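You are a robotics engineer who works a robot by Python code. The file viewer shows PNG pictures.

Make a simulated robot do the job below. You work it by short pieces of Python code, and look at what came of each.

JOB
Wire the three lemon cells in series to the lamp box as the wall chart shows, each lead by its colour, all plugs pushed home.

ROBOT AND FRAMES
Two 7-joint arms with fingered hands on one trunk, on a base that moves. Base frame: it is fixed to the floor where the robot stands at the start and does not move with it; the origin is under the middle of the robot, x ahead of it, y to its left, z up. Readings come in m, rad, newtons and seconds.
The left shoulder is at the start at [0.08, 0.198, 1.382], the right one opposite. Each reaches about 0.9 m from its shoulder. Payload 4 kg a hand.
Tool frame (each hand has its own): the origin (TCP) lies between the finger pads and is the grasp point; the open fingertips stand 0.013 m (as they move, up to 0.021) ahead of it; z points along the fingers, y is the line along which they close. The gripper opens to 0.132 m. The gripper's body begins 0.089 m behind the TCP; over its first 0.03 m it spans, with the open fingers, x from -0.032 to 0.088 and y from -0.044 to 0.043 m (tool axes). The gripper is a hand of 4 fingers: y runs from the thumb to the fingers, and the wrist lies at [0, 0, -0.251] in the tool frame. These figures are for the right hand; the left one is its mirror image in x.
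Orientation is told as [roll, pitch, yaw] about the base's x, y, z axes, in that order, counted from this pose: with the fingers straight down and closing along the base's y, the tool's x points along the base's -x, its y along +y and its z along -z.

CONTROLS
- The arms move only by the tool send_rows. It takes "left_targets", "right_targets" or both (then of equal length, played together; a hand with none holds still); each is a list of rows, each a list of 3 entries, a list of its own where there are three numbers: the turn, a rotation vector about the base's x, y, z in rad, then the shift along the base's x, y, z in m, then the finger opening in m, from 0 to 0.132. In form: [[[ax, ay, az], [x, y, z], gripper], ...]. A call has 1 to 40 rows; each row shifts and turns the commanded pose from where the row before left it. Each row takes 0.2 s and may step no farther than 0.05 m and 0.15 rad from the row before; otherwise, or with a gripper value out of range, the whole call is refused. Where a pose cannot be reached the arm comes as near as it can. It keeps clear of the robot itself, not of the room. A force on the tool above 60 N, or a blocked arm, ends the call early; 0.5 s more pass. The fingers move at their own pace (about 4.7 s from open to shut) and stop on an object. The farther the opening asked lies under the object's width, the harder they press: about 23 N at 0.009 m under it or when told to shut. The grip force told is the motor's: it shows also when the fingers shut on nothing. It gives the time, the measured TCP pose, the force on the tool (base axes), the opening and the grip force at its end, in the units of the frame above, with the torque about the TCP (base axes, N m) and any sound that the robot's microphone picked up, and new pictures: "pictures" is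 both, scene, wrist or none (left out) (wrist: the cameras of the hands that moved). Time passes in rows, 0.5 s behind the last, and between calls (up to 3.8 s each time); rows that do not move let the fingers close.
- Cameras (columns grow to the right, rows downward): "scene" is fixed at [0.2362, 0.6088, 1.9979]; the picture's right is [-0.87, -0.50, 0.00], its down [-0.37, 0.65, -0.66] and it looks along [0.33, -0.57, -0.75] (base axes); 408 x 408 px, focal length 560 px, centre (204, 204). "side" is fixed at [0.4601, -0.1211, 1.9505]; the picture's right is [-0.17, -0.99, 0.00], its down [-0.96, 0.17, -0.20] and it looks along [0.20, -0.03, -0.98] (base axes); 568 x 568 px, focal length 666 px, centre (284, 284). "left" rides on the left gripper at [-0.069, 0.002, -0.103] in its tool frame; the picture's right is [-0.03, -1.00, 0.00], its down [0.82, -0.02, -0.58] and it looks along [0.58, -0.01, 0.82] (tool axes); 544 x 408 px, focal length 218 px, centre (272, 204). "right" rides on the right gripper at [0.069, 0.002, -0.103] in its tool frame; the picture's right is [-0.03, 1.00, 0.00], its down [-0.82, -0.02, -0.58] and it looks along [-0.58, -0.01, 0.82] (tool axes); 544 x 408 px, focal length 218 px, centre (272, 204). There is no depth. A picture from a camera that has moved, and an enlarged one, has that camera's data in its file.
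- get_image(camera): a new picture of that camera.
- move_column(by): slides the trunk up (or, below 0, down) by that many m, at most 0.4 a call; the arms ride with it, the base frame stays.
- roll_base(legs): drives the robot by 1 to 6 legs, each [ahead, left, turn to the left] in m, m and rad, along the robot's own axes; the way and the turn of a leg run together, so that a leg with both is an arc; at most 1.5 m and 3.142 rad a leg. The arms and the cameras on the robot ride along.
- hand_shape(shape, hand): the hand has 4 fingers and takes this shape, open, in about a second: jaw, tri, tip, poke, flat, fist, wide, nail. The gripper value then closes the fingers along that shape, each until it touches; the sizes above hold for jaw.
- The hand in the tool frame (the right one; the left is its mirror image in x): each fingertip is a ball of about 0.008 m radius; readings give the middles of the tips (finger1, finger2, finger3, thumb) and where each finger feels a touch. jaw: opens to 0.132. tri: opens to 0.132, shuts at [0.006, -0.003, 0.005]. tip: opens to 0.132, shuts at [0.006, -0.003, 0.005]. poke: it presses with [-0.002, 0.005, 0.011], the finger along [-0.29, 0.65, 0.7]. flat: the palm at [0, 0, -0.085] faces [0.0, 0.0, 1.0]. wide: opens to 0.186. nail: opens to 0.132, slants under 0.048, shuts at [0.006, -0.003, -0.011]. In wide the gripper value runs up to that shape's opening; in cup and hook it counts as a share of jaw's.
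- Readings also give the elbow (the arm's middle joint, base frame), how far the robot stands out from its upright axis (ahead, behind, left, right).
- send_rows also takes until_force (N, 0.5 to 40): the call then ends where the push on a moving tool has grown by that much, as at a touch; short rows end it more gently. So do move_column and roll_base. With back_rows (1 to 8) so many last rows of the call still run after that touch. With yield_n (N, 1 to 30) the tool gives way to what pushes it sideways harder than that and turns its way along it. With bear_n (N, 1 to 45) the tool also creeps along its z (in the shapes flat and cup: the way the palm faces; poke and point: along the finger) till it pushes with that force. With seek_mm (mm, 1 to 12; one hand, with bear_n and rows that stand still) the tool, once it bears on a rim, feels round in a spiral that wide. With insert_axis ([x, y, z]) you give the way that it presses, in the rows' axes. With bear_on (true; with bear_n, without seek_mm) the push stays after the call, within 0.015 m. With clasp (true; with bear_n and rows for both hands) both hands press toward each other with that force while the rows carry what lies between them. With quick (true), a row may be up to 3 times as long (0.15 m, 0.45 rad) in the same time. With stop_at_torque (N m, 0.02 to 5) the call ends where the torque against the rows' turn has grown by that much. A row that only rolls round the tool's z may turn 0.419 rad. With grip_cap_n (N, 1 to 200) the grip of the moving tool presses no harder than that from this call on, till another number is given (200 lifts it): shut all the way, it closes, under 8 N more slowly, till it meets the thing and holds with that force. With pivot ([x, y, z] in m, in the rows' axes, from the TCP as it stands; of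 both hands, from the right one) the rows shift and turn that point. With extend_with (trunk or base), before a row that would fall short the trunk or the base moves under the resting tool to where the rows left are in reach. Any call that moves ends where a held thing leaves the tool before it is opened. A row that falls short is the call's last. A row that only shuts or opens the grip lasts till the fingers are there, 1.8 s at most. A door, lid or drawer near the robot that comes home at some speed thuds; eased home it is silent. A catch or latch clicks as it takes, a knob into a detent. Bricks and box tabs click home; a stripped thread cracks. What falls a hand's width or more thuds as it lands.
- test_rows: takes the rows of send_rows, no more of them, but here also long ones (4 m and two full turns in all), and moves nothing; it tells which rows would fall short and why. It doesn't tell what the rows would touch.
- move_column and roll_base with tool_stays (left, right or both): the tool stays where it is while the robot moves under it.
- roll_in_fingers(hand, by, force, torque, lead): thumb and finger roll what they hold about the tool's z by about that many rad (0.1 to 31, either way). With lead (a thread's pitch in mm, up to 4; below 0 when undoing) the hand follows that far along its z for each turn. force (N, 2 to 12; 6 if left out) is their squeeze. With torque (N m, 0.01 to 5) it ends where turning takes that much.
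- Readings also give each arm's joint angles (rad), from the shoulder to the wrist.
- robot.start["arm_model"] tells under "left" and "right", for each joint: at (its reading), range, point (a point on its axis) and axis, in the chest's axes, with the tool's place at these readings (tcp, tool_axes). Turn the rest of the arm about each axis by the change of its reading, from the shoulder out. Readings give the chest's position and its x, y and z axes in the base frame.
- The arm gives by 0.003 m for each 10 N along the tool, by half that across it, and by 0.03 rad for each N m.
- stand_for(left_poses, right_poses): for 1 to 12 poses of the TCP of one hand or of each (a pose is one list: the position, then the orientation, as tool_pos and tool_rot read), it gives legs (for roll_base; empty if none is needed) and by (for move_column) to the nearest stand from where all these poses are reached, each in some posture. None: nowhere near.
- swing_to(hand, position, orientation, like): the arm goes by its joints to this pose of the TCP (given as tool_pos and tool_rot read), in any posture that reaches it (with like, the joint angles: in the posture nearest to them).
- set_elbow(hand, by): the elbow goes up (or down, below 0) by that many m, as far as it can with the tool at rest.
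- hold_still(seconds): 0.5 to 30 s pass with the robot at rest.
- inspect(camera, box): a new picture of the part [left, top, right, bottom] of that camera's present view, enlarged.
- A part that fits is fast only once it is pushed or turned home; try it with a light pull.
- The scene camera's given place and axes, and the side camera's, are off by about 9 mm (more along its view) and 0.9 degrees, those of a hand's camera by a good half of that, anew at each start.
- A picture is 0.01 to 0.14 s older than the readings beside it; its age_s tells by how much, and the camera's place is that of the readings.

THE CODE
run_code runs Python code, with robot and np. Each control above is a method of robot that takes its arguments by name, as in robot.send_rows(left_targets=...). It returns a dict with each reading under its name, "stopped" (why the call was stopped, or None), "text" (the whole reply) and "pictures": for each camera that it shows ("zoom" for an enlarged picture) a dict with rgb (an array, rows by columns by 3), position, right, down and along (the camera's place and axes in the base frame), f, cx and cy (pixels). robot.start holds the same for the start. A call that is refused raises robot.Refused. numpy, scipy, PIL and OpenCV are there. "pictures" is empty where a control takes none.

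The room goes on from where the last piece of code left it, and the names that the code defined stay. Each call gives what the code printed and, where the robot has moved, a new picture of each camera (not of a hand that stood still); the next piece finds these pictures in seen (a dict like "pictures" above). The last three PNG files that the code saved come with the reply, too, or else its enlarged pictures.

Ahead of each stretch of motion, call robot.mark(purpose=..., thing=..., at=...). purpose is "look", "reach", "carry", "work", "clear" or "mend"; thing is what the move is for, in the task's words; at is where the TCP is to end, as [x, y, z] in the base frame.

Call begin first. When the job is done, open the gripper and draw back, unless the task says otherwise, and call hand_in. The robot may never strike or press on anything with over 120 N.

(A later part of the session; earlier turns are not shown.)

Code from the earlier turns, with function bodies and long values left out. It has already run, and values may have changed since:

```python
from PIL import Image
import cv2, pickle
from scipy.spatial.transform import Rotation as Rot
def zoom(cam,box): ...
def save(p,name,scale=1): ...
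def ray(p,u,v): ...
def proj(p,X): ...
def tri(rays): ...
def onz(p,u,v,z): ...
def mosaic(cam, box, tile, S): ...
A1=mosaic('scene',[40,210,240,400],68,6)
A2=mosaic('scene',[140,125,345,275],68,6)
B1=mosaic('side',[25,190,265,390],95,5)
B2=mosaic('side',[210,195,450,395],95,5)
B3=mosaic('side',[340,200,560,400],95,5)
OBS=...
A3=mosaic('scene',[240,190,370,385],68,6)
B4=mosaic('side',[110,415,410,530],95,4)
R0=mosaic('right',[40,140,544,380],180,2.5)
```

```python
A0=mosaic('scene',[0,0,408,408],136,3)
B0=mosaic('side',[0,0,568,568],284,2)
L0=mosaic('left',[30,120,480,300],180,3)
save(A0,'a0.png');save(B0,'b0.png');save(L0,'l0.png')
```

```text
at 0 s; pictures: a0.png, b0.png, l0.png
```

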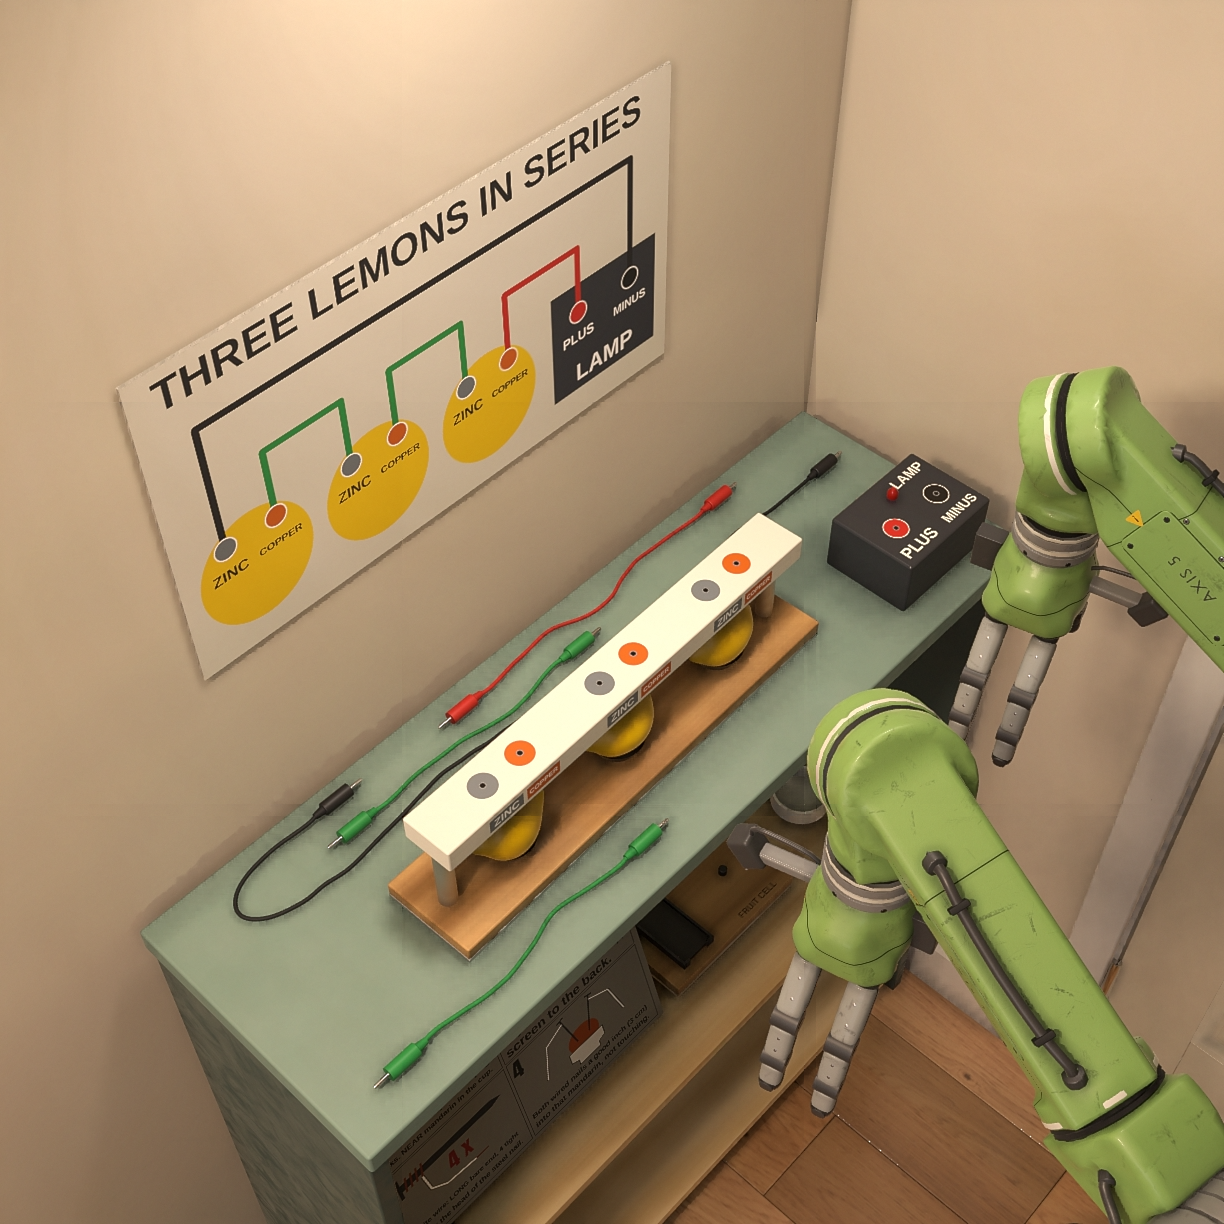

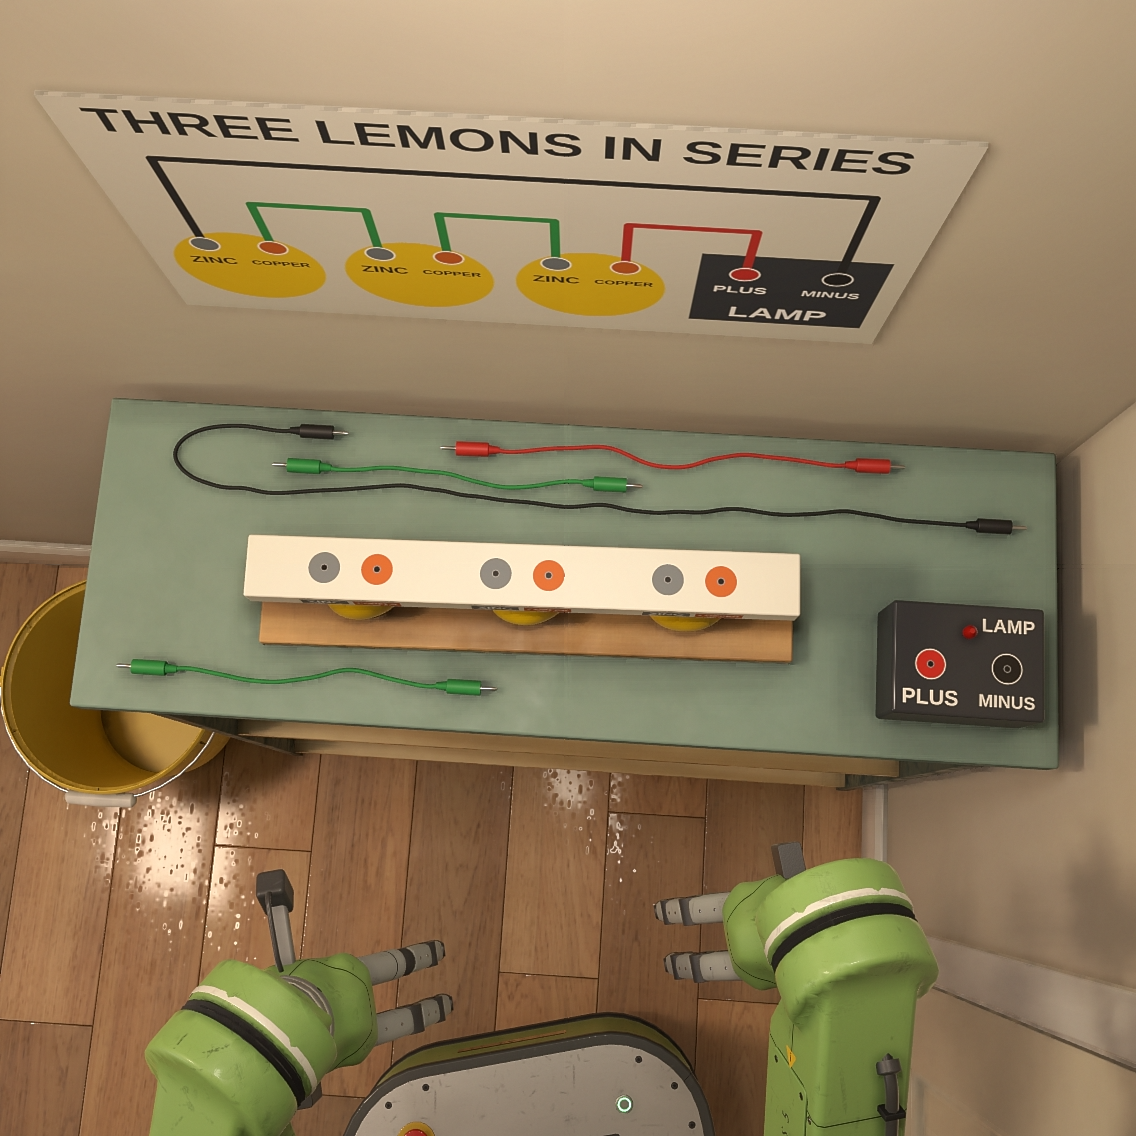

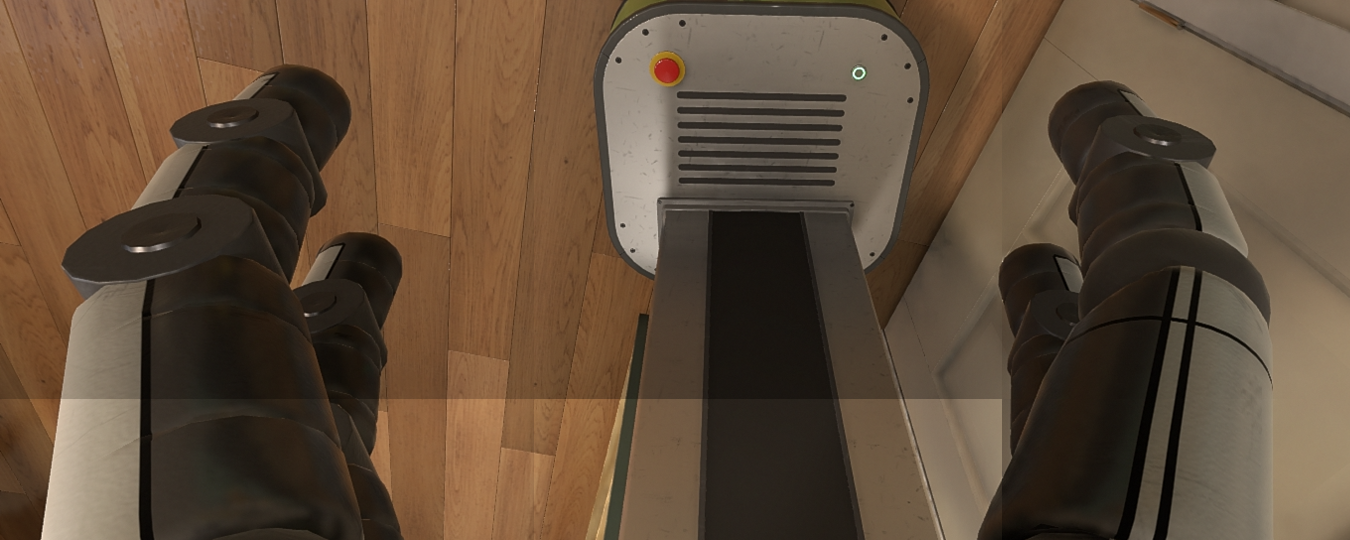

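```python
from scipy.optimize import least_squares
R00=np.diag([-1.,1,-1])
def toolR(rpy): return Rot.from_euler('xyz',rpy).as_matrix()@R00
def rpyOf(R): return Rot.from_matrix(R@R00.T).as_euler('xyz')
def pose(r,h): return np.array(r[h+'_tool_pos']),toolR(r[h+'_tool_rot'])
def camR(p): return np.array([p['right'],p['down'],p['along']]).T
for p in (A0,A1,A2,A3): p['cam']='scene'
for p in (B0,B1,B2,B3,B4): p['cam']='side'
R0['cam']='right';L0['cam']='left'
CAMS=['scene','side','left','right']
CE={c:np.zeros(6) for c in CAMS}
def cor(p,ce=None):
    e=(ce or CE)[p['cam']];R=camR(p)
    U,_,Vt=np.linalg.svd(R);R=U@Vt
    R2=R@Rot.from_rotvec(e[3:]).as_matrix()
    q=dict(p);q.update(position=np.array(p['position'])+R@e[:3],right=R2[:,0],down=R2[:,1],along=R2[:,2]);return q
OBS['chZ1']=[(A0,225.5,549.5),(B0,204.5,244)]
OBS['chM']=[(A0,629.5,277),(B0,837.5,279.5)]
OBS['chZ3']=[(A0,466,386.5),(B0,556,263.7)]
OBS['chTL']=[(A0,196,432),(B0,151,159)]
OBS['chTR']=[(A0,630.5,159),(B0,876,199)]
OBS['barFR'].append((R0,457,479));OBS['barFL'].append((R0,1191,547));OBS['boxFR'].append((R0,62,241));OBS['g1L_tip'].append((R0,1254,358))
OBS['tFR']=[(B3,947,920),(R0,66,108)]
S0=robot.start
def tipw(r,h,i,t=None):
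    P,R=pose(r,h);return P+R@np.array(t if t is not None else r[h+'_fingertips'][i])
KN=[]
for i,uv in enumerate([(305,108),(362,270),(1038,280),(1092,125)]): KN.append((L0,*uv,tipw(S0,'left',i),0.0012))
for i,uv in enumerate([(915,52),(872,185),(311,190),(265,60)]): KN.append((R0,*uv,tipw(S0,'right',i),0.0012))
KN+=[(A3,103,1018,tipw(S0,'left',0),.002),(A3,204,1070,tipw(S0,'left',1),.002),(A3,565,372,tipw(S0,'right',0),.002),
(B4,428,240,tipw(S0,'left',3),.002),(B4,443,347,tipw(S0,'left',2),.002),(B4,890,160,tipw(S0,'right',1),.002),(B4,910,268,tipw(S0,'right',0),.002)]
SOCK=['Z1','C1','Z2','C2','Z3','C3']
def sig(k): 
    return 0.0002 if k in SOCK+['P','M'] else (0.0005 if ('_' in k or k.startswith('ch')) else 0.001)
ZK={}
def bundle(verbose=True):
    global CE,LM
    keys=[k for k in OBS if len(OBS[k])>1]
    x0=np.concatenate([CE[c] for c in CAMS]+[tri([ray(cor(p),u,v) for p,u,v in OBS[k]])[0] for k in keys])
    def un(x):
        return {c:x[6*i:6*i+6] for i,c in enumerate(CAMS)},{k:x[24+3*i:27+3*i] for i,k in enumerate(keys)}
    def res(x,names=None):
        ce,L=un(x);out=[];cache={}
        def er(p,u,v,X,s):
            if id(p) not in cache: cache[id(p)]=cor(p,ce)
            q=cache[id(p)];z=(X-q['position'])@q['along']
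            if p['cam'] in('left','right'): s=np.sqrt(s*s+0.0003**2+(0.0015*z)**2)
            return (proj(q,X)-[u,v])/q['f']*z/s
        for k in keys:
            for p,u,v in OBS[k]:
                out.append(er(p,u,v,L[k],sig(k)))
                if names is not None: names.append((k,p['cam'],out[-1].round(1)))
        for p,u,v,X,s in KN:
            out.append(er(p,u,v,X,s))
            if names is not None: names.append(('kn',p['cam'],out[-1].round(1)))
        for c in CAMS:
            s=1 if c in('scene','side') else .55
            out.append(ce[c]/(s*np.array([.006,.006,.009,.01,.01,.01])))
        for g in (SOCK,['P','M'],[k for k in keys if k.endswith('_tip')],['chZ1','chZ3','chM'],['chTL','chTR'],['tFL','tFR','tBL','tBR']):
            z=np.array([L[k][2] for k in g]);out.append((z-z.mean())/0.0002)
        for k,(z,s) in ZK.items(): out.append([(L[k][2]-z)/s])
        return np.concatenate(out)
    s=least_squares(res,x0,loss='soft_l1',f_scale=2,x_scale=0.01)
    CE,LM=un(s.x);names=[];res(s.x,names)
    C=np.linalg.inv(s.jac.T@s.jac);sd=np.sqrt(np.diag(C))
    print('bad',[n for n in names if np.abs(n[2]).max()>2.2])
    for i,c in enumerate(CAMS): print(c,CE[c].round(4),sd[6*i:6*i+6].round(4))
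    for i,k in enumerate(keys):
        if verbose is True or k in verbose: print(k,LM[k].round(4),sd[24+3*i:27+3*i].round(4))
bundle()
```

```text
bad []
scene [-0.0049 -0.0019  0.0088  0.0008 -0.0042  0.0048] [0.0032 0.0028 0.0047 0.0021 0.0026 0.0033]
side [ 0.0021  0.0012 -0.0014 -0.0014 -0.0043  0.0014] [0.0029 0.0032 0.0035 0.0031 0.0027 0.0034]
left [ 0.004   0.0032 -0.0042 -0.0008  0.0015  0.0019] [0.0011 0.001  0.0011 0.0054 0.0054 0.0047]
right [-0.0011  0.0013 -0.005  -0.0014  0.0025 -0.0069] [0.0009 0.001  0.001  0.0046 0.0028 0.003 ]
Z1 [0.6919 0.0277 0.9693] [0.0015 0.0013 0.0016]
C1 [ 0.6836 -0.0113  0.9693] [0.0014 0.0013 0.0016]
Z2 [ 0.6651 -0.099   0.9694] [0.0014 0.0012 0.0016]
C2 [ 0.6568 -0.138   0.9694] [0.0014 0.0011 0.0016]
Z3 [ 0.6383 -0.2257  0.9694] [0.0014 0.0012 0.0016]
C3 [ 0.63   -0.2647  0.9694] [0.0015 0.0012 0.0016]
P [ 0.5475 -0.4224  0.9111] [0.0016 0.0017 0.0017]
M [ 0.5333 -0.4805  0.9111] [0.0017 0.0019 0.0017]
g1L_tip [0.6663 0.2259 0.8568] [0.0017 0.0018 0.0019]
g1R_tip [ 0.5925 -0.0818  0.8568] [0.0013 0.0011 0.0019]
g2L_tip [0.8159 0.0766 0.8568] [0.0021 0.0018 0.0019]
g2R_tip [ 0.7419 -0.231   0.8567] [0.0019 0.0015 0.0019]
kL_tip [0.8314 0.0085 0.8568] [0.0021 0.0017 0.0019]
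kR_tip [ 0.6504 -0.5437  0.8567] [0.0022 0.0023 0.0019]
rL_tip [ 0.8053 -0.0671  0.8568] [0.002  0.0016 0.0019]
rR_tip [ 0.7199 -0.4542  0.8567] [0.0022 0.002  0.0019]
tFL [0.6407 0.2696 0.848 ] [0.0019 0.002  0.0023]
tBL [0.9017 0.2073 0.848 ] [0.0027 0.0024 0.0023]
tBR [ 0.7119 -0.5875  0.848 ] [0.0027 0.0028 0.0023]
barFL [0.6808 0.0902 0.968 ] [0.0016 0.0016 0.0018]
barBL [0.7267 0.0807 0.9688] [0.0019 0.0017 0.0026]
barFR [ 0.5954 -0.3185  0.9673] [0.0017 0.0013 0.0017]
barBR [ 0.6409 -0.3278  0.9675] [0.0019 0.0019 0.0028]
brdFL [0.6628 0.1042 0.8679] [0.0017 0.0016 0.0028]
brdFR [ 0.5729 -0.3236  0.8682] [0.0017 0.0019 0.003 ]
boxFL [ 0.5177 -0.3865  0.9084] [0.0016 0.0021 0.003 ]
boxBL [ 0.6024 -0.4072  0.9079] [0.0019 0.0022 0.003 ]
boxBR [ 0.5741 -0.5214  0.9082] [0.0021 0.0027 0.0032]
boxFR [ 0.4888 -0.5004  0.9079] [0.0018 0.0023 0.0022]
chZ1 [0.8755 0.0485 1.1482] [0.0022 0.002  0.0019]
chM [ 0.7805 -0.3511  1.1483] [0.0023 0.0018 0.0019]
chZ3 [ 0.8227 -0.1744  1.1483] [0.0021 0.0017 0.0019]
chTL [0.8746 0.0487 1.2588] [0.0023 0.0021 0.0021]
chTR [ 0.7799 -0.3513  1.2588] [0.0024 0.0019 0.0021]
tFR [ 0.4512 -0.5242  0.848 ] [0.0017 0.0025 0.0023]
at 0 s; pictures: none, as the robot has not moved
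```

```python
HEAD=np.arctan2(*(LM['tBL']-LM['tFL'])[[1,0]]);print(HEAD)
RT=Rot.from_euler('z',HEAD).as_matrix();OT=np.array([*LM['tBL'][:2],0.85])
def T2B(p): return OT+RT@np.array(p,float)
def B2T(p): return RT.T@(np.array(p)-OT)
for k in LM: print(k,B2T(LM[k]).round(4),end='; ')
print()
def onX(p,u,v,X):
    o,d=ray(cor(p),u,v);o=B2T(o);d=RT.T@d;return o+d*(X-o[0])/d[0]
for X in (0.011,0.02,0.03):
    print('corner',X,onX(B0,1060,460,X).round(3),onX(B0,1136,403,X).round(3),onX(A0,851,0,X).round(3),onX(A0,808,405,X).round(3))
print('skirt',B2T(onz(cor(B0),40,562,0)).round(3),B2T(onz(cor(B0),862,820,0)).round(3),'base front',onz(cor(B0),520,1040,0.25),'bucket',B2T(onz(cor(B0),110,800,0.28)))
X,e=tri([ray(cor(A0),745,845),ray(cor(B0),273,888)]);P,R=pose(S0,'left');print('left block',R.T@(X-P),e)
X,e=tri([ray(cor(A0),990,545),ray(cor(B0),788,860)]);P,R=pose(S0,'right');print('right block',R.T@(X-P),e)
# plugs: tip, face, back of body, tail
PL={'g1L':(B1,(165,713),(203,715.5),(290,720.5),(317,721.5)),'g1R':(B1,(1117,773),(1077,771),(992,765.5),(966,764)),
'g2L':(B1,(555,210),(592,212),(675,216.5),(703,219)),'g2R':(B2,(556,241),(516,238),(435,233.5),(408,232)),
'kL':(B1,(747,134),(709,131.5),(625,127),(600,126)),'kR':(B3,(868,321),(830,318),(743,313),(717,312)),
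'rL':(B1,(976,169),(1015,170.5),(1097,174),(1123,175)),'rR':(B3,(563,169),(526,167),(441,163),(415,162))}
for k,v in PL.items():
    q=np.array([B2T(onz(cor(v[0]),*uv,0.8567)) for uv in v[1:]]);d=q[0]-q[3]
    print(k,q[1].round(4),np.linalg.norm(np.diff(q,axis=0),axis=1).round(4),np.degrees(np.arctan2(d[1],d[0])).round(1))
print('dia',np.linalg.norm(onz(cor(B1),1035,749,.857)-onz(cor(B1),1033,787.5,.857)),'hole',np.linalg.norm(onz(cor(B2),745,479,.97)-onz(cor(B2),760,479,.97)),'disc',np.linalg.norm(onz(cor(B2),713,479,.97)-onz(cor(B2),792.5,479,.97)))
AM=S0['arm_model']
def rodr(a,t):
    K=np.array([[0,-a[2],a[1]],[a[2],0,-a[0]],[-a[1],a[0],0]]);return np.eye(3)+np.sin(t)*K+(1-np.cos(t))*K@K
def fk(h,q,ch):
    m=AM[h];R=ch[1].copy();t=ch[0].copy();pts=[];axs=[]
    for i in range(7):
        a=np.array(m['axis'][i]);a=a/np.linalg.norm(a);p=np.array(m['point'][i])
        pts.append(R@p+t);axs.append(R@a)
        Ri=rodr(a,q[i]-m['at'][i]);t=t+R@(p-Ri@p);R=R@Ri
    return R@np.array(m['tcp'])+t,R@np.array(m['tool_axes']).T,np.array(pts),np.array(axs)
def rv(R): return Rot.from_matrix(R).as_rotvec()
def ik(h,q,ch,P,R,it=30):
    q=np.array(q,float);rg=np.array(AM[h]['range'])
    for _ in range(it):
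        p,r,pts,axs=fk(h,q,ch)
        e=np.r_[P-p,0.3*rv(R@r.T)]
        if np.linalg.norm(e)<2e-4: break
        J=np.r_[np.cross(axs,p-pts).T,0.3*axs.T];w=np.ones(7)
        for _ in range(3):
            Jw=J*w;dq=Jw.T@np.linalg.solve(Jw@Jw.T+1e-5*np.eye(6),e)
            b=((q<=rg[:,0]+1e-6)&(dq<0))|((q>=rg[:,1]-1e-6)&(dq>0))
            if not b.any():break
            w[b]=0
        dq*=min(1,0.2/max(np.abs(dq).max(),1e-9));q=np.clip(q+dq,rg[:,0],rg[:,1])
    return q,np.linalg.norm(e)
def chest(r): return np.array(r['chest position']),np.array(r['chest axes']).T
print(fk('left',S0['left_joint angles'],chest(S0))[0],B2T([0,0,0]))
```

```text
-0.23426241933977282
Z1 [-0.1624 -0.2233  0.1193]; C1 [-0.1614 -0.2632  0.1193]; Z2 [-0.1591 -0.3528  0.1194]; C2 [-0.1581 -0.3927  0.1194]; Z3 [-0.1557 -0.4823  0.1194]; C3 [-0.1548 -0.5221  0.1194]; P [-0.1984 -0.6947  0.0611]; M [-0.1987 -0.7545  0.0611]; g1L_tip [-0.2334 -0.0366  0.0068]; g1R_tip [-0.2337 -0.3529  0.0068]; g2L_tip [-0.0531 -0.147   0.0068]; g2R_tip [-0.0537 -0.4634  0.0067]; kL_tip [-0.0222 -0.2097  0.0068]; kR_tip [-0.0702 -0.7888  0.0067]; rL_tip [-0.0301 -0.2893  0.0068]; rR_tip [-0.0233 -0.6856  0.0067]; tFL [-0.2684  0.     -0.002 ]; tBL [ 0.     0.    -0.002]; tBR [-2.000e-04 -8.172e-01 -2.000e-03]; barFL [-0.1877 -0.1651  0.118 ]; barBL [-0.1409 -0.1637  0.1188]; barFR [-0.176  -0.5825  0.1173]; barBR [-0.1295 -0.581   0.1175]; brdFL [-0.2085 -0.1557  0.0179]; brdFR [-0.1967 -0.5927  0.0182]; boxFL [-0.2357 -0.6667  0.0584]; boxBL [-0.1486 -0.6672  0.0579]; boxBR [-0.1495 -0.7848  0.0582]; boxFR [-0.2374 -0.7842  0.0579]; chZ1 [ 0.0113 -0.1605  0.2982]; chM [ 0.0117 -0.5713  0.2983]; chZ3 [ 0.0117 -0.3896  0.2983]; chTL [ 0.0104 -0.1605  0.4088]; chTR [ 0.0111 -0.5716  0.4088]; tFR [-0.2684 -0.8161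 -0.002 ]; 
corner 0.011 [ 0.011 -0.839 -0.054] [ 0.011 -0.842  0.104] [ 0.011 -0.839  0.43 ] [ 0.011 -0.84  -0.016]
corner 0.02 [ 0.02  -0.849 -0.083] [ 0.02  -0.852  0.08 ] [ 0.02  -0.852  0.421] [ 0.02  -0.853 -0.03 ]
corner 0.03 [ 0.03  -0.861 -0.115] [ 0.03  -0.864  0.052] [ 0.03  -0.866  0.411] [ 0.03  -0.868 -0.045]
skirt [ 0.009  0.401 -0.85 ] [-0.294 -0.835 -0.85 ] base front [ 0.24044465 -0.01823492  0.25      ] bucket [-0.33701653  0.1529631  -0.57      ]
left block [-0.0802498   0.00238839 -0.12340833] [np.float64(8.313491855729657e-05), np.float64(8.313491855719932e-05)]
right block [-0.04213349  0.00075318 -0.12329158] [np.float64(0.0003003598623494819), np.float64(0.0003003598623494287)]
g1L [-0.2335 -0.0492  0.0067] [0.0127 0.029  0.009 ] 90.4
g1R [-0.2338 -0.3395  0.0067] [0.0132 0.0281 0.0086] -89.8
g2L [-0.0533 -0.1595  0.0067] [0.0127 0.0285 0.0096] 89.9
g2R [-0.0534 -0.4498  0.0067] [0.0136 0.0276 0.0092] -90.1
kL [-0.0223 -0.1966  0.0067] [0.0131 0.029  0.0086] -89.7
kR [-0.0699 -0.7763  0.0067] [0.0128 0.0292 0.0087] -90.0
rL [-0.0297 -0.3026  0.0067] [0.0134 0.0281 0.0089] 91.1
rR [-0.0233 -0.6733  0.0067] [0.0126 0.0289 0.0088] -89.3
dia 0.012730586671407085 hole 0.004499738186482904 disc 0.023848595819829763
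[0.38335228 0.06319967 0.9877913 ] [-0.8290041  -0.41091374 -0.85      ]
at 0 s; pictures: none, as the robot has not moved
```

```python
D=np.radians
SG={'left':-1,'right':1}
def frame(h,z,c):
    z=np.array(z,float);z/=np.linalg.norm(z);c=np.array(c,float);c=c-z*(c@z);c/=np.linalg.norm(c)
    x=SG[h]*c;return RT@np.array([x,np.cross(z,x),z]).T
def Rpick(h,pinyaw,roll=0,th=0):
    p=np.array([np.cos(D(pinyaw)),np.sin(D(pinyaw)),0]);n=np.cross(p,[0,0,1.]);n*=np.sign(n[0])
    dn=np.array([0,0,-1.])*np.cos(D(roll))+n*np.sin(D(roll))
    return frame(h,dn*np.cos(D(th))+p*np.sin(D(th)),-p)
def Rins(h,yaw,th=0):
    return frame(h,[np.cos(D(yaw))*np.cos(D(th)),np.sin(D(yaw))*np.cos(D(th)),-np.sin(D(th))],[0,0,1])
FACE={'g1L':(-.2335,-.0497,90),'g1R':(-.2338,-.3393,-90),'g2L':(-.0533,-.160,90),'g2R':(-.0534,-.4498,-90),'kL':(-.0223,-.1963,-90),'kR':(-.0699,-.7757,-90),'rL':(-.0297,-.3028,90),'rR':(-.0233,-.6728,-90)}
def simseq(h,q,ch,wps,pr=True):
    P0,Rr0=fk(h,q,ch)[:2];worst=0
    for name,P,R in wps:
        w=rv(R@Rr0.T);n=int(max(np.linalg.norm(w)/0.1,np.linalg.norm(P-P0)/0.03))+1;em=0;jm=0;ymin=0
        for i in range(1,n+1):
            q2,e=ik(h,q,ch,P0+(P-P0)*i/n,Rot.from_rotvec(w*i/n).as_matrix()@Rr0);jm=max(jm,np.abs(q2-q).max());q=q2;em=max(em,e)
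            ymin=min(ymin,min(B2T(p)[1] for p in fk(h,q,ch)[2]))
        P0,Rr0=P,R;worst=max(worst,em)
        if pr: print(h,name,q.round(2),'err %.4f jump %.2f'%(em,jm),'elb',B2T(fk(h,q,ch)[2][3]).round(2),'ymin %.2f'%ymin)
    return q,worst
def pk(h,k,roll=0,up=0):
    x,y,a=FACE[k];R=Rpick(h,a,roll);return (k,T2B([x,y,0.013+up])+SG[h]*R[:,0]*0.034,R)
def ins(h,k,yaw,up=0): return (k,LM[k]+[0,0,0.034+up],Rins(h,yaw))
def trial(Xb,Yb,hd,dz):
    Rb=RT@Rot.from_euler('z',hd).as_matrix();ch=(T2B([Xb,Yb,1.3827-0.85+dz]),Rb)
    h='left';q=np.array(S0['right_joint angles'])
    simseq(h,q,ch,[pk(h,'g1L'),ins(h,'C1',-30),pk(h,'g2L',5),ins(h,'C2',-10),pk(h,'rL',8),ins(h,'C3',-10),pk(h,'kL',10),ins(h,'Z1',10)])
    h='right'
    simseq(h,q,ch,[pk(h,'g1R'),ins(h,'Z2',30),pk(h,'g2R',5),ins(h,'Z3',30),pk(h,'rR',10),ins(h,'P',0),pk(h,'kR',0),ins(h,'M',-10)])
for a in [(-.65,-.39,0,0),(-.66,-.39,0,-.1),(-.63,-.39,0,.04)]:
    print(a);trial(*a)
```

```text
(-0.65, -0.39, 0, 0)
left g1L [ 0.31 -0.01  0.12  1.77  2.21  2.43  1.9 ] err 0.0000 jump 0.13 elb [-0.52 -0.18  0.2 ] ymin -0.21
left C1 [ 0.47  0.2  -0.14  2.47  2.86  2.86  3.  ] err 0.2795 jump 0.21 elb [-0.5  -0.16  0.2 ] ymin -0.20
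left g2L [-0.    0.59 -0.21  1.35  2.47  2.01  2.48] err 0.2635 jump 0.17 elb [-0.38 -0.19  0.25] ymin -0.19
left C2 [ 0.28  0.03 -0.02  2.57  2.86  2.5   3.  ] err 0.3492 jump 0.20 elb [-0.53 -0.18  0.2 ] ymin -0.21
left rL [-0.28  0.76 -0.32  1.21  2.53  1.83  2.84] err 0.3273 jump 0.15 elb [-0.36 -0.25  0.27] ymin -0.34
left C3 [-0.56  0.31 -0.08  2.47  1.76  2.86  3.  ] err 0.3761 jump 0.21 elb [-0.46 -0.26  0.22] ymin -0.36
left kL [ 0.16  0.37 -0.08  2.32  1.39  2.86  3.  ] err 0.5778 jump 0.06 elb [-0.43 -0.17  0.23] ymin -0.36
left Z1 [-0.02  0.18  0.16  2.57  1.72  2.86  3.  ] err 0.5532 jump 0.39 elb [-0.45 -0.19  0.22] ymin -0.20
right g1R [-0.7   0.33 -0.06  1.55  2.3   2.3   2.99] err 0.0001 jump 0.21 elb [-0.47 -0.5   0.22] ymin -0.62
right Z2 [ 0.08  0.2  -0.21  2.57  2.86  2.49  3.  ] err 0.3144 jump 0.23 elb [-0.5  -0.59  0.2 ] ymin -0.61
right g2R [-0.33  0.71 -0.25  1.19  2.49  1.92  2.85] err 0.2911 jump 0.15 elb [-0.37 -0.52  0.27] ymin -0.60
right Z3 [ 0.34  0.15 -0.16  2.57  2.86  2.59  3.  ] err 0.2751 jump 0.17 elb [-0.52 -0.61  0.2 ] ymin -0.67
right rR [ 0.1   0.62 -0.2   1.27  2.58  1.84  2.46] err 0.2533 jump 0.17 elb [-0.37 -0.61  0.26] ymin -0.67
right P [ 0.9   0.12 -0.25  2.57  2.86  2.57  3.  ] err 0.2922 jump 0.19 elb [-0.55 -0.61  0.2 ] ymin -0.79
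right kR [ 0.3   0.78 -0.38  1.25  2.46  2.04  2.16] err 0.2740 jump 0.18 elb [-0.36 -0.65  0.27] ymin -0.79
right M [ 1.03 -0.03 -0.1   2.57  2.86  2.49  3.  ] err 0.2978 jump 0.20 elb [-0.57 -0.6   0.19] ymin -0.81
(-0.66, -0.39, 0, -0.1)
left g1L [ 0.3  -0.28  0.87  1.46  1.84  2.86  1.54] err 0.0001 jump 0.09 elb [-0.51 -0.17  0.15] ymin -0.21
left C1 [ 0.45  0.22 -0.02  2.57  2.86  2.79  3.  ] err 0.2322 jump 0.65 elb [-0.49 -0.15  0.11] ymin -0.21
left g2L [-0.    0.66 -0.18  1.51  2.18  2.47  2.19] err 0.2097 jump 0.15 elb [-0.37 -0.19  0.17] ymin -0.19
left C2 [0.3  0.06 0.15 2.57 2.86 2.61 3.  ] err 0.3222 jump 0.20 elb [-0.5  -0.17  0.11] ymin -0.20
left rL [-0.27  0.75 -0.15  1.33  2.3   2.24  2.6 ] err 0.2994 jump 0.35 elb [-0.35 -0.26  0.19] ymin -0.34
left C3 [-0.67  0.52 -0.29  2.57  1.55  2.86  3.  ] err 0.3276 jump 0.22 elb [-0.46 -0.29  0.13] ymin -0.39
left kL [-0.3   0.66 -0.29  2.57  0.7   2.86  3.  ] err 0.5835 jump 0.06 elb [-0.39 -0.25  0.16] ymin -0.39
left Z1 [-0.33  0.07  0.48  2.57  1.32  2.86  3.  ] err 0.5582 jump 0.79 elb [-0.46 -0.23  0.14] ymin -0.29
right g1R [-0.68  0.18  0.46  1.41  1.88  2.82  2.56] err 0.0002 jump 0.17 elb [-0.46 -0.49  0.16] ymin -0.62
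right Z2 [-0.04  0.47 -0.4   2.57  2.47  2.86  3.  ] err 0.2997 jump 0.63 elb [-0.46 -0.58  0.12] ymin -0.59
right g2R [-0.33  0.88 -0.42  1.47  2.25  2.33  2.6 ] err 0.2723 jump 0.24 elb [-0.36 -0.51  0.19] ymin -0.59
right Z3 [ 0.38  0.23 -0.03  2.57  2.86  2.76  3.  ] err 0.2417 jump 0.21 elb [-0.48 -0.63  0.11] ymin -0.68
right rR [ 0.1   0.81 -0.4   1.55  2.36  2.24  2.24] err 0.2183 jump 0.19 elb [-0.36 -0.61  0.18] ymin -0.68
right P [0.94 0.04 0.04 2.57 2.86 2.71 3.  ] err 0.2535 jump 0.21 elb [-0.55 -0.63  0.1 ] ymin -0.78
right kR [ 0.29  0.82 -0.31  1.42  2.15  2.51  1.86] err 0.2341 jump 0.23 elb [-0.36 -0.66  0.19] ymin -0.80
right M [ 1.06  0.1  -0.02  2.57  2.86  2.68  3.  ] err 0.2606 jump 0.26 elb [-0.55 -0.64  0.1 ] ymin -0.81
(-0.63, -0.39, 0, 0.04)
left g1L [ 0.33 -0.07  0.09  1.74  2.35  2.22  2.03] err 0.0000 jump 0.14 elb [-0.52 -0.18  0.24] ymin -0.21
left C1 [ 0.51  0.12 -0.13  2.47  2.86  2.86  2.9 ] err 0.2904 jump 0.21 elb [-0.5  -0.17  0.24] ymin -0.20
left g2L [-0.    0.51 -0.18  1.31  2.54  1.88  2.54] err 0.2790 jump 0.18 elb [-0.38 -0.19  0.28] ymin -0.19
left C2 [ 0.3   0.05 -0.1   2.57  2.86  2.51  3.  ] err 0.3609 jump 0.20 elb [-0.52 -0.18  0.24] ymin -0.21
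left rL [-0.29  0.75 -0.42  1.22  2.58  1.7   2.91] err 0.3396 jump 0.15 elb [-0.36 -0.25  0.3 ] ymin -0.34
left C3 [-0.04  0.25 -0.31  2.57  2.86  2.32  3.  ] err 0.4180 jump 0.27 elb [-0.48 -0.19  0.24] ymin -0.34
left kL [ 1.87 -0.78 -0.18  2.47  2.86  2.61  3.  ] err 0.4563 jump 0.72 elb [-0.48 -0.42  0.33] ymin -0.49
left Z1 [ 1.83 -0.77 -0.18  2.48  2.86  2.86  3.  ] err 0.4902 jump 0.04 elb [-0.49 -0.42  0.33] ymin -0.42
right g1R [-0.72  0.39 -0.3   1.72  2.32  2.28  3.  ] err 0.0270 jump 0.23 elb [-0.47 -0.51  0.25] ymin -0.62
right Z2 [-0.15  0.27 -0.3   2.57  2.44  2.86  3.  ] err 0.3503 jump 0.11 elb [-0.48 -0.58  0.24] ymin -0.59
right g2R [-0.35  0.71 -0.35  1.21  2.55  1.79  2.93] err 0.3266 jump 0.31 elb [-0.36 -0.52  0.3 ] ymin -0.59
right Z3 [ 0.34  0.1  -0.2   2.57  2.86  2.55  3.  ] err 0.2885 jump 0.21 elb [-0.52 -0.6   0.24] ymin -0.67
right rR [ 0.11  0.62 -0.32  1.3   2.63  1.72  2.51] err 0.2672 jump 0.16 elb [-0.37 -0.61  0.29] ymin -0.67
right P [ 0.85  0.03 -0.2   2.47  2.86  2.52  3.  ] err 0.3095 jump 0.20 elb [-0.54 -0.6   0.23] ymin -0.78
right kR [ 0.31  0.65 -0.25  1.18  2.52  1.92  2.21] err 0.2930 jump 0.13 elb [-0.36 -0.65  0.3 ] ymin -0.79
right M [ 1.04  0.12 -0.33  2.57  2.86  2.49  3.  ] err 0.3108 jump 0.19 elb [-0.54 -0.6   0.23] ymin -0.81
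at 0 s; pictures: none, as the robot has not moved
```

```python
def Rp(h,yaw,pit,spin,tw=0):
    # hand pitched 'pit' deg from straight down toward table direction 'yaw'; camera at azimuth yaw+spin when upright
    M=Rot.from_euler('ZYZ',[yaw,-pit,spin],degrees=True).as_matrix()
    return frame(h,M@[0,0,-1],M@[1,0,0])@Rot.from_euler('y',SG[h]*tw,degrees=True).as_matrix()
def sim2(h,q,ch,wps):
    prev=None
    for name,G,a,side in wps:
        cur=np.r_[G,a,side]
        if prev is None:
            R=Rp(h,*a);q,_=simseq(h,q,ch,[(name,T2B(G)-R@[SG[h]*side*.018,0,.005],R)]);prev=cur;continue
        em=0;jm=0;qs=[]
        for t in np.linspace(0,1,25)[1:]:
            c=prev+(cur-prev)*t;R=Rp(h,*c[3:6]);P=T2B(c[:3]+[0,0,0.1*np.sin(np.pi*t)])-R@[SG[h]*c[6]*.018,0,.005]
            q2,e=ik(h,q,ch,P,R);jm=max(jm,np.abs(q2-q).max());q=q2;em=max(em,e);qs.append(q)
        pts=fk(h,q,ch)[2]
        print(h,name,q.round(2),'err %.4f end %.4f jump %.2f'%(em,e,jm),'elb',B2T(pts[3]).round(2),'wr',B2T(pts[5]).round(2));prev=cur
def pk2(k,roll,side):
    x,y,a=FACE[k];return (k,[x,y-np.sign(a)*.014,.008],[0,roll,a*side],side)
def in2(k,yaw,spin,side): return (k,B2T(LM[k])+[0,0,.014],[yaw,90,spin],side)
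def trial(Xb,Yb,hd,dz):
    Rb=RT@Rot.from_euler('z',hd).as_matrix();ch=(T2B([Xb,Yb,1.3827-0.85+dz]),Rb)
    sim2('left',np.array(S0['left_joint angles']),ch,[pk2('g1L',0,1),in2('C1',0,180,1),pk2('kL',10,-1),in2('Z1',5,0,-1),pk2('g2L',3,1),in2('C2',0,180,1),pk2('rL',8,1),in2('C3',0,180,1)])
    k=pk2('kR',0,-1);k[2][2]=-270
    sim2('right',np.array(S0['right_joint angles']),ch,[pk2('g1R',0,1),in2('Z2',15,-180,1),k,in2('M',-30,0,-1),pk2('g2R',3,1),in2('Z3',5,-180,1),pk2('rR',10,1),in2('P',-25,-180,1)])
for a in [(-.70,-.39,0,-.15),(-.71,-.39,0,-.2),(-.69,-.39,0,-.1)]:
    print(a);trial(*a)
```

```text
(-0.7, -0.39, 0, -0.15)
left g1L [ 0.28 -0.25  1.2   1.1   1.84  2.86 -1.57] err 0.0000 jump 0.06 elb [-0.51 -0.16  0.15] ymin -0.31
left C1 [-0.34 -0.25 -0.16  2.43  2.3   0.64  2.01] err 0.0001 end 0.0000 jump 0.27 elb [-0.69 -0.17  0.05] wr [-0.42 -0.26  0.15]
left kL [ 0.05  0.74  0.08  1.16  2.33  2.27 -0.87] err 0.0001 end 0.0000 jump 0.25 elb [-0.36 -0.18  0.17] wr [-0.07 -0.16  0.26]
left Z1 [-0.26 -0.33 -0.04  2.38  2.28  0.64 -1.11] err 0.0001 end 0.0001 jump 0.16 elb [-0.7  -0.17  0.05] wr [-0.42 -0.25  0.15]
left g2L [ 0.    0.74  0.09  1.16  2.14  2.52 -1.  ] err 0.0001 end 0.0000 jump 0.16 elb [-0.36 -0.19  0.17] wr [-0.07 -0.19  0.26]
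left C2 [-0.77  0.   -0.21  2.26  1.74  1.03  2.23] err 0.0002 end 0.0002 jump 0.24 elb [-0.62 -0.19  0.04] wr [-0.41 -0.39  0.15]
left rL [-0.25  0.91 -0.13  1.16  2.29  2.26 -0.58] err 0.0001 end 0.0000 jump 0.22 elb [-0.35 -0.26  0.19] wr [-0.07 -0.33  0.26]
left C3 [-1.    0.3  -0.22  1.92  1.48  1.25  2.3 ] err 0.0000 end 0.0000 jump 0.19 elb [-0.57 -0.28  0.06] wr [-0.41 -0.52  0.15]
right g1R [-0.63  0.09  1.05  0.83  2.09  2.59 -0.43] err 0.0000 jump 0.08 elb [-0.47 -0.48  0.18] ymin -0.62
right Z2 [-0.66 -0.28  0.24  2.06  2.19  0.69  2.08] err 0.0001 end 0.0001 jump 0.21 elb [-0.64 -0.6   0.05] wr [-0.41 -0.42  0.15]
right kR [0.28 0.69 0.39 0.8  2.23 2.4  1.95] err 0.0001 end 0.0000 jump 0.16 elb [-0.36 -0.66  0.21] wr [-0.07 -0.74  0.26]
right M [ 0.19 -0.58  0.31  2.03  1.96  0.44 -0.64] err 0.0002 end 0.0000 jump 0.35 elb [-0.72 -0.57  0.07] wr [-0.42 -0.63  0.09]
right g2R [-0.3   0.69  0.48  0.65  2.34  2.22 -0.5 ] err 0.0001 end 0.0000 jump 0.20 elb [-0.36 -0.51  0.22] wr [-0.07 -0.42  0.26]
right Z3 [-0.37 -0.38  0.14  2.24  2.38  0.6   1.96] err 0.0001 end 0.0001 jump 0.22 elb [-0.68 -0.61  0.06] wr [-0.41 -0.5   0.15]
right rR [ 0.1   0.56  0.54  0.79  2.42  2.13 -0.83] err 0.0001 end 0.0000 jump 0.25 elb [-0.37 -0.61  0.2 ] wr [-0.07 -0.64  0.26]
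right P [-0.   -0.45 -0.01  2.24  1.84  0.56  2.54] err 0.0001 end 0.0000 jump 0.35 elb [-0.74 -0.59  0.07] wr [-0.43 -0.59  0.09]
(-0.71, -0.39, 0, -0.2)
left g1L [ 0.27 -0.27  1.52  0.81  1.84  2.86 -1.57] err 0.0001 jump 0.07 elb [-0.51 -0.16  0.15] ymin -0.31
left C1 [-0.32 -0.17 -0.11  2.5   2.42  0.83  1.75] err 0.0001 end 0.0001 jump 0.23 elb [-0.67 -0.18 -0.  ] wr [-0.42 -0.26  0.15]
left kL [ 0.05  0.79  0.18  1.08  2.24  2.4  -0.96] err 0.0001 end 0.0000 jump 0.20 elb [-0.35 -0.18  0.15] wr [-0.07 -0.16  0.26]
left Z1 [-0.25 -0.3   0.09  2.4   2.4   0.82 -1.36] err 0.0000 end 0.0000 jump 0.16 elb [-0.68 -0.18  0.  ] wr [-0.42 -0.25  0.15]
left g2L [ 0.    0.79  0.19  1.08  2.    2.7  -1.15] err 0.0000 end 0.0000 jump 0.17 elb [-0.35 -0.19  0.15] wr [-0.07 -0.19  0.26]
left C2 [-0.75  0.08 -0.19  2.33  1.85  1.11  2.  ] err 0.0001 end 0.0001 jump 0.22 elb [-0.61 -0.21 -0.01] wr [-0.41 -0.39  0.15]
left rL [-0.25  0.99 -0.11  1.14  2.19  2.41 -0.68] err 0.0000 end 0.0000 jump 0.21 elb [-0.35 -0.26  0.16] wr [-0.07 -0.33  0.26]
left C3 [-0.98  0.36 -0.21  1.99  1.56  1.28  2.12] err 0.0000 end 0.0000 jump 0.19 elb [-0.56 -0.29  0.02] wr [-0.41 -0.52  0.15]
right g1R [-0.61  0.13  1.24  0.64  2.01  2.68 -0.52] err 0.0000 jump 0.09 elb [-0.47 -0.48  0.17] ymin -0.62
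right Z2 [-0.64 -0.26  0.35  2.08  2.32  0.82  1.85] err 0.0000 end 0.0000 jump 0.17 elb [-0.62 -0.58  0.01] wr [-0.41 -0.42  0.15]
right kR [0.27 0.76 0.44 0.74 2.13 2.54 1.86] err 0.0000 end 0.0000 jump 0.15 elb [-0.36 -0.66  0.19] wr [-0.07 -0.74  0.26]
right M [ 0.18 -0.66  0.55  2.01  2.17  0.54 -0.93] err 0.0002 end 0.0002 jump 0.25 elb [-0.72 -0.57  0.03] wr [-0.42 -0.63  0.09]
right g2R [-0.29  0.76  0.57  0.54  2.28  2.3  -0.56] err 0.0001 end 0.0000 jump 0.17 elb [-0.36 -0.5   0.21] wr [-0.07 -0.42  0.26]
right Z3 [-0.36 -0.34  0.25  2.28  2.49  0.78  1.73] err 0.0000 end 0.0000 jump 0.18 elb [-0.66 -0.6   0.  ] wr [-0.41 -0.5   0.15]
right rR [ 0.1   0.62  0.65  0.68  2.37  2.22 -0.88] err 0.0001 end 0.0000 jump 0.20 elb [-0.36 -0.61  0.18] wr [-0.07 -0.64  0.26]
right P [-0.   -0.45  0.1   2.3   2.07  0.67  2.21] err 0.0001 end 0.0000 jump 0.29 elb [-0.73 -0.59  0.01] wr [-0.43 -0.59  0.09]
(-0.69, -0.39, 0, -0.1)
left g1L [ 0.28 -0.15  0.81  1.39  1.89  2.81 -1.54] err 0.0000 jump 0.07 elb [-0.51 -0.16  0.16] ymin -0.31
left C1 [-0.35 -0.29 -0.22  2.34  2.05  0.5   2.36] err 0.0002 end 0.0000 jump 0.36 elb [-0.7  -0.16  0.11] wr [-0.42 -0.26  0.15]
left kL [ 0.05  0.73 -0.06  1.22  2.42  2.13 -0.78] err 0.0001 end 0.0000 jump 0.33 elb [-0.37 -0.18  0.2 ] wr [-0.07 -0.16  0.26]
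left Z1 [-0.27 -0.33 -0.17  2.33  2.04  0.5  -0.77] err 0.0001 end 0.0000 jump 0.24 elb [-0.71 -0.16  0.11] wr [-0.42 -0.25  0.15]
left g2L [ 0.    0.73 -0.05  1.23  2.27  2.35 -0.87] err 0.0001 end 0.0000 jump 0.24 elb [-0.37 -0.19  0.2 ] wr [-0.07 -0.19  0.26]
left C2 [-0.79 -0.04 -0.25  2.17  1.6   0.98  2.46] err 0.0002 end 0.0000 jump 0.24 elb [-0.63 -0.18  0.09] wr [-0.41 -0.39  0.15]
left rL [-0.26  0.86 -0.18  1.16  2.38  2.11 -0.47] err 0.0001 end 0.0000 jump 0.23 elb [-0.36 -0.26  0.22] wr [-0.07 -0.33  0.26]
left C3 [-1.03  0.27 -0.26  1.83  1.39  1.23  2.48] err 0.0000 end 0.0000 jump 0.19 elb [-0.57 -0.26  0.1 ] wr [-0.41 -0.52  0.15]
right g1R [-0.64  0.08  0.86  0.97  2.18  2.47 -0.32] err 0.0000 jump 0.07 elb [-0.47 -0.49  0.2 ] ymin -0.62
right Z2 [-0.69 -0.29  0.14  2.01  1.97  0.59  2.38] err 0.0001 end 0.0000 jump 0.26 elb [-0.64 -0.61  0.1 ] wr [-0.41 -0.42  0.15]
right kR [0.28 0.63 0.33 0.83 2.33 2.25 2.05] err 0.0001 end 0.0000 jump 0.23 elb [-0.36 -0.66  0.23] wr [-0.07 -0.74  0.26]
right M [ 0.2  -0.42 -0.05  2.09  1.63  0.38 -0.26] err 0.0001 end 0.0000 jump 0.50 elb [-0.72 -0.56  0.11] wr [-0.42 -0.63  0.09]
right g2R [-0.3   0.73  0.17  0.91  2.36  2.18 -0.46] err 0.0001 end 0.0000 jump 0.34 elb [-0.36 -0.51  0.23] wr [-0.07 -0.42  0.26]
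right Z3 [-0.39 -0.31 -0.11  2.26  2.16  0.47  2.28] err 0.0001 end 0.0000 jump 0.31 elb [-0.69 -0.62  0.11] wr [-0.41 -0.5   0.15]
right rR [ 0.1   0.62  0.18  1.06  2.45  2.09 -0.81] err 0.0001 end 0.0000 jump 0.35 elb [-0.37 -0.61  0.21] wr [-0.07 -0.64  0.26]
right P [-0.   -0.39 -0.2   2.19  1.52  0.51  2.92] err 0.0001 end 0.0000 jump 0.40 elb [-0.74 -0.59  0.12] wr [-0.43 -0.59  0.09]
at 0 s; pictures: none, as the robot has not moved
```

```python
robot.mark(purpose='reach',thing='front green lead',at=T2B([-.2335,-.082,.013]).round(4).tolist())
r=robot.roll_base(legs=[[0.1305,0.006,float(HEAD)]])
print(r['text'])
print(B2T([*r['robot x, y, heading'][:2],0]),B2T(r['left_tool_pos']),B2T(r['right_tool_pos']))
```

```text
time_s: 1.9
left_tool_pos: [0.5217, -0.0415, 0.9867]
left_tool_rot: [0.001, 0.005, -0.236]
left_force: [0.3, -0.1, 0.0]
left_torque: [-0.02, -0.01, 0.0]
left_opening: 0.1319
left_gripper_force: 0.1
left_shape: jaw
left_fingertips: [[-0.0178, 0.0734, 0.0055], [0.0173, 0.0737, 0.0048], [0.0184, -0.0744, 0.0054], [-0.018, -0.0736, 0.0051]]
left_joint angles: [-0.421, -0.585, 1.276, 1.339, 1.944, 2.756, -2.347]
left_elbow: [0.2885, 0.134, 1.1356]
right_tool_pos: [0.4474, -0.3474, 0.9861]
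right_tool_rot: [-0.001, 0.006, -0.237]
right_force: [0.6, 0.4, 0.8]
right_torque: [-0.03, -0.02, 0.0]
right_opening: 0.1318
right_gripper_force: 0.2
right_shape: jaw
right_fingertips: [[0.0172, 0.0742, 0.0049], [-0.0182, 0.0732, 0.0062], [-0.0182, -0.0734, 0.0048], [0.0182, -0.074, 0.0044]]
right_joint angles: [0.18, -0.646, 1.227, 1.48, 1.845, 2.862, 0.094]
right_elbow: [0.1851, -0.2318, 1.1263]
trunk travel left (down, up): [-0.792, 0.048]
robot x, y, heading: [0.1312, -0.0101, -0.24]
stands out: [0.481, 0.275, 0.309, 0.336]
chest position: [0.1356, -0.0116, 1.3832]
chest axes: [[0.9718, -0.2359, -0.0032], [0.2359, 0.9718, 0.0006], [0.0029, -0.0013, 1.0]]
[-0.69904325 -0.39028299 -0.85      ] [-0.3119207  -0.33018027  0.1367    ] [-0.31318403 -0.64497179  0.1361    ]
at 2 s; pictures: scene, right, left, side
```

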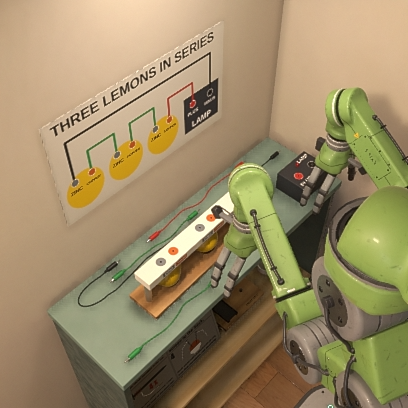

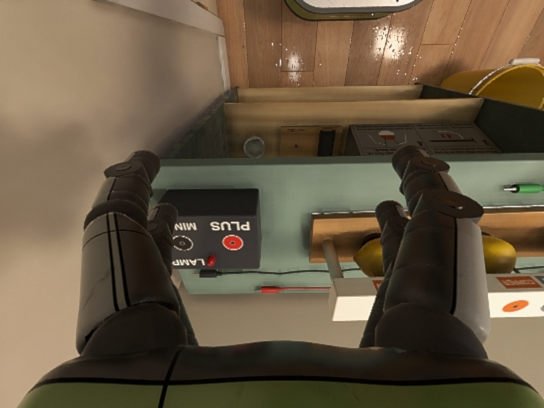

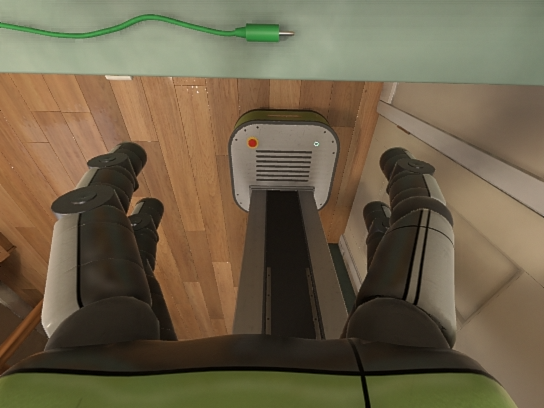

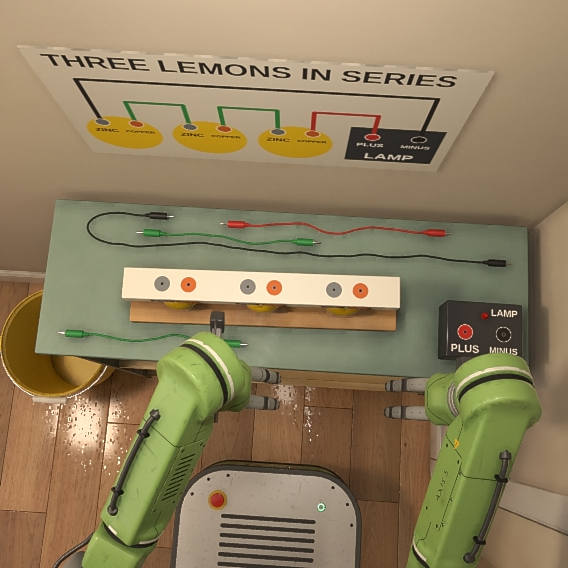

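```python
def mos(cam,box,S):
    w={'scene':408,'side':568}.get(cam,544)
    p=mosaic(cam,[int(b) for b in box],int(np.ceil(w/min(S,6))),S);p['cam']=cam;p['r']=r;return p
R1=mos('right',[150,170,544,330],4)
L1=mos('left',[200,0,340,70],6)
save(R1,'r1.png');save(L1,'l1.png')
for k in ['P','M','C2','Z2','g1R_tip','kR_tip','rR_tip']: print(k,proj(cor(R1),LM[k]).round(1))
print(proj(cor(L1),LM['g1R_tip']))
print(R1['position'],seen['right']['position'],r['pictures'].keys())
```

```text
P [329.6 292.4]
M [127.8 294.7]
C2 [1465.9  546.1]
Z2 [1623.5  542.4]
g1R_tip [1417.3   72.8]
kR_tip [169.2 416.5]
rR_tip [415.2 477.8]
[571.09320054 222.81298003]
[ 0.3815 -0.329   1.0898] [ 0.3815 -0.329   1.0898] dict_keys(['scene'])
at 2 s; pictures: r1.png, l1.png
```

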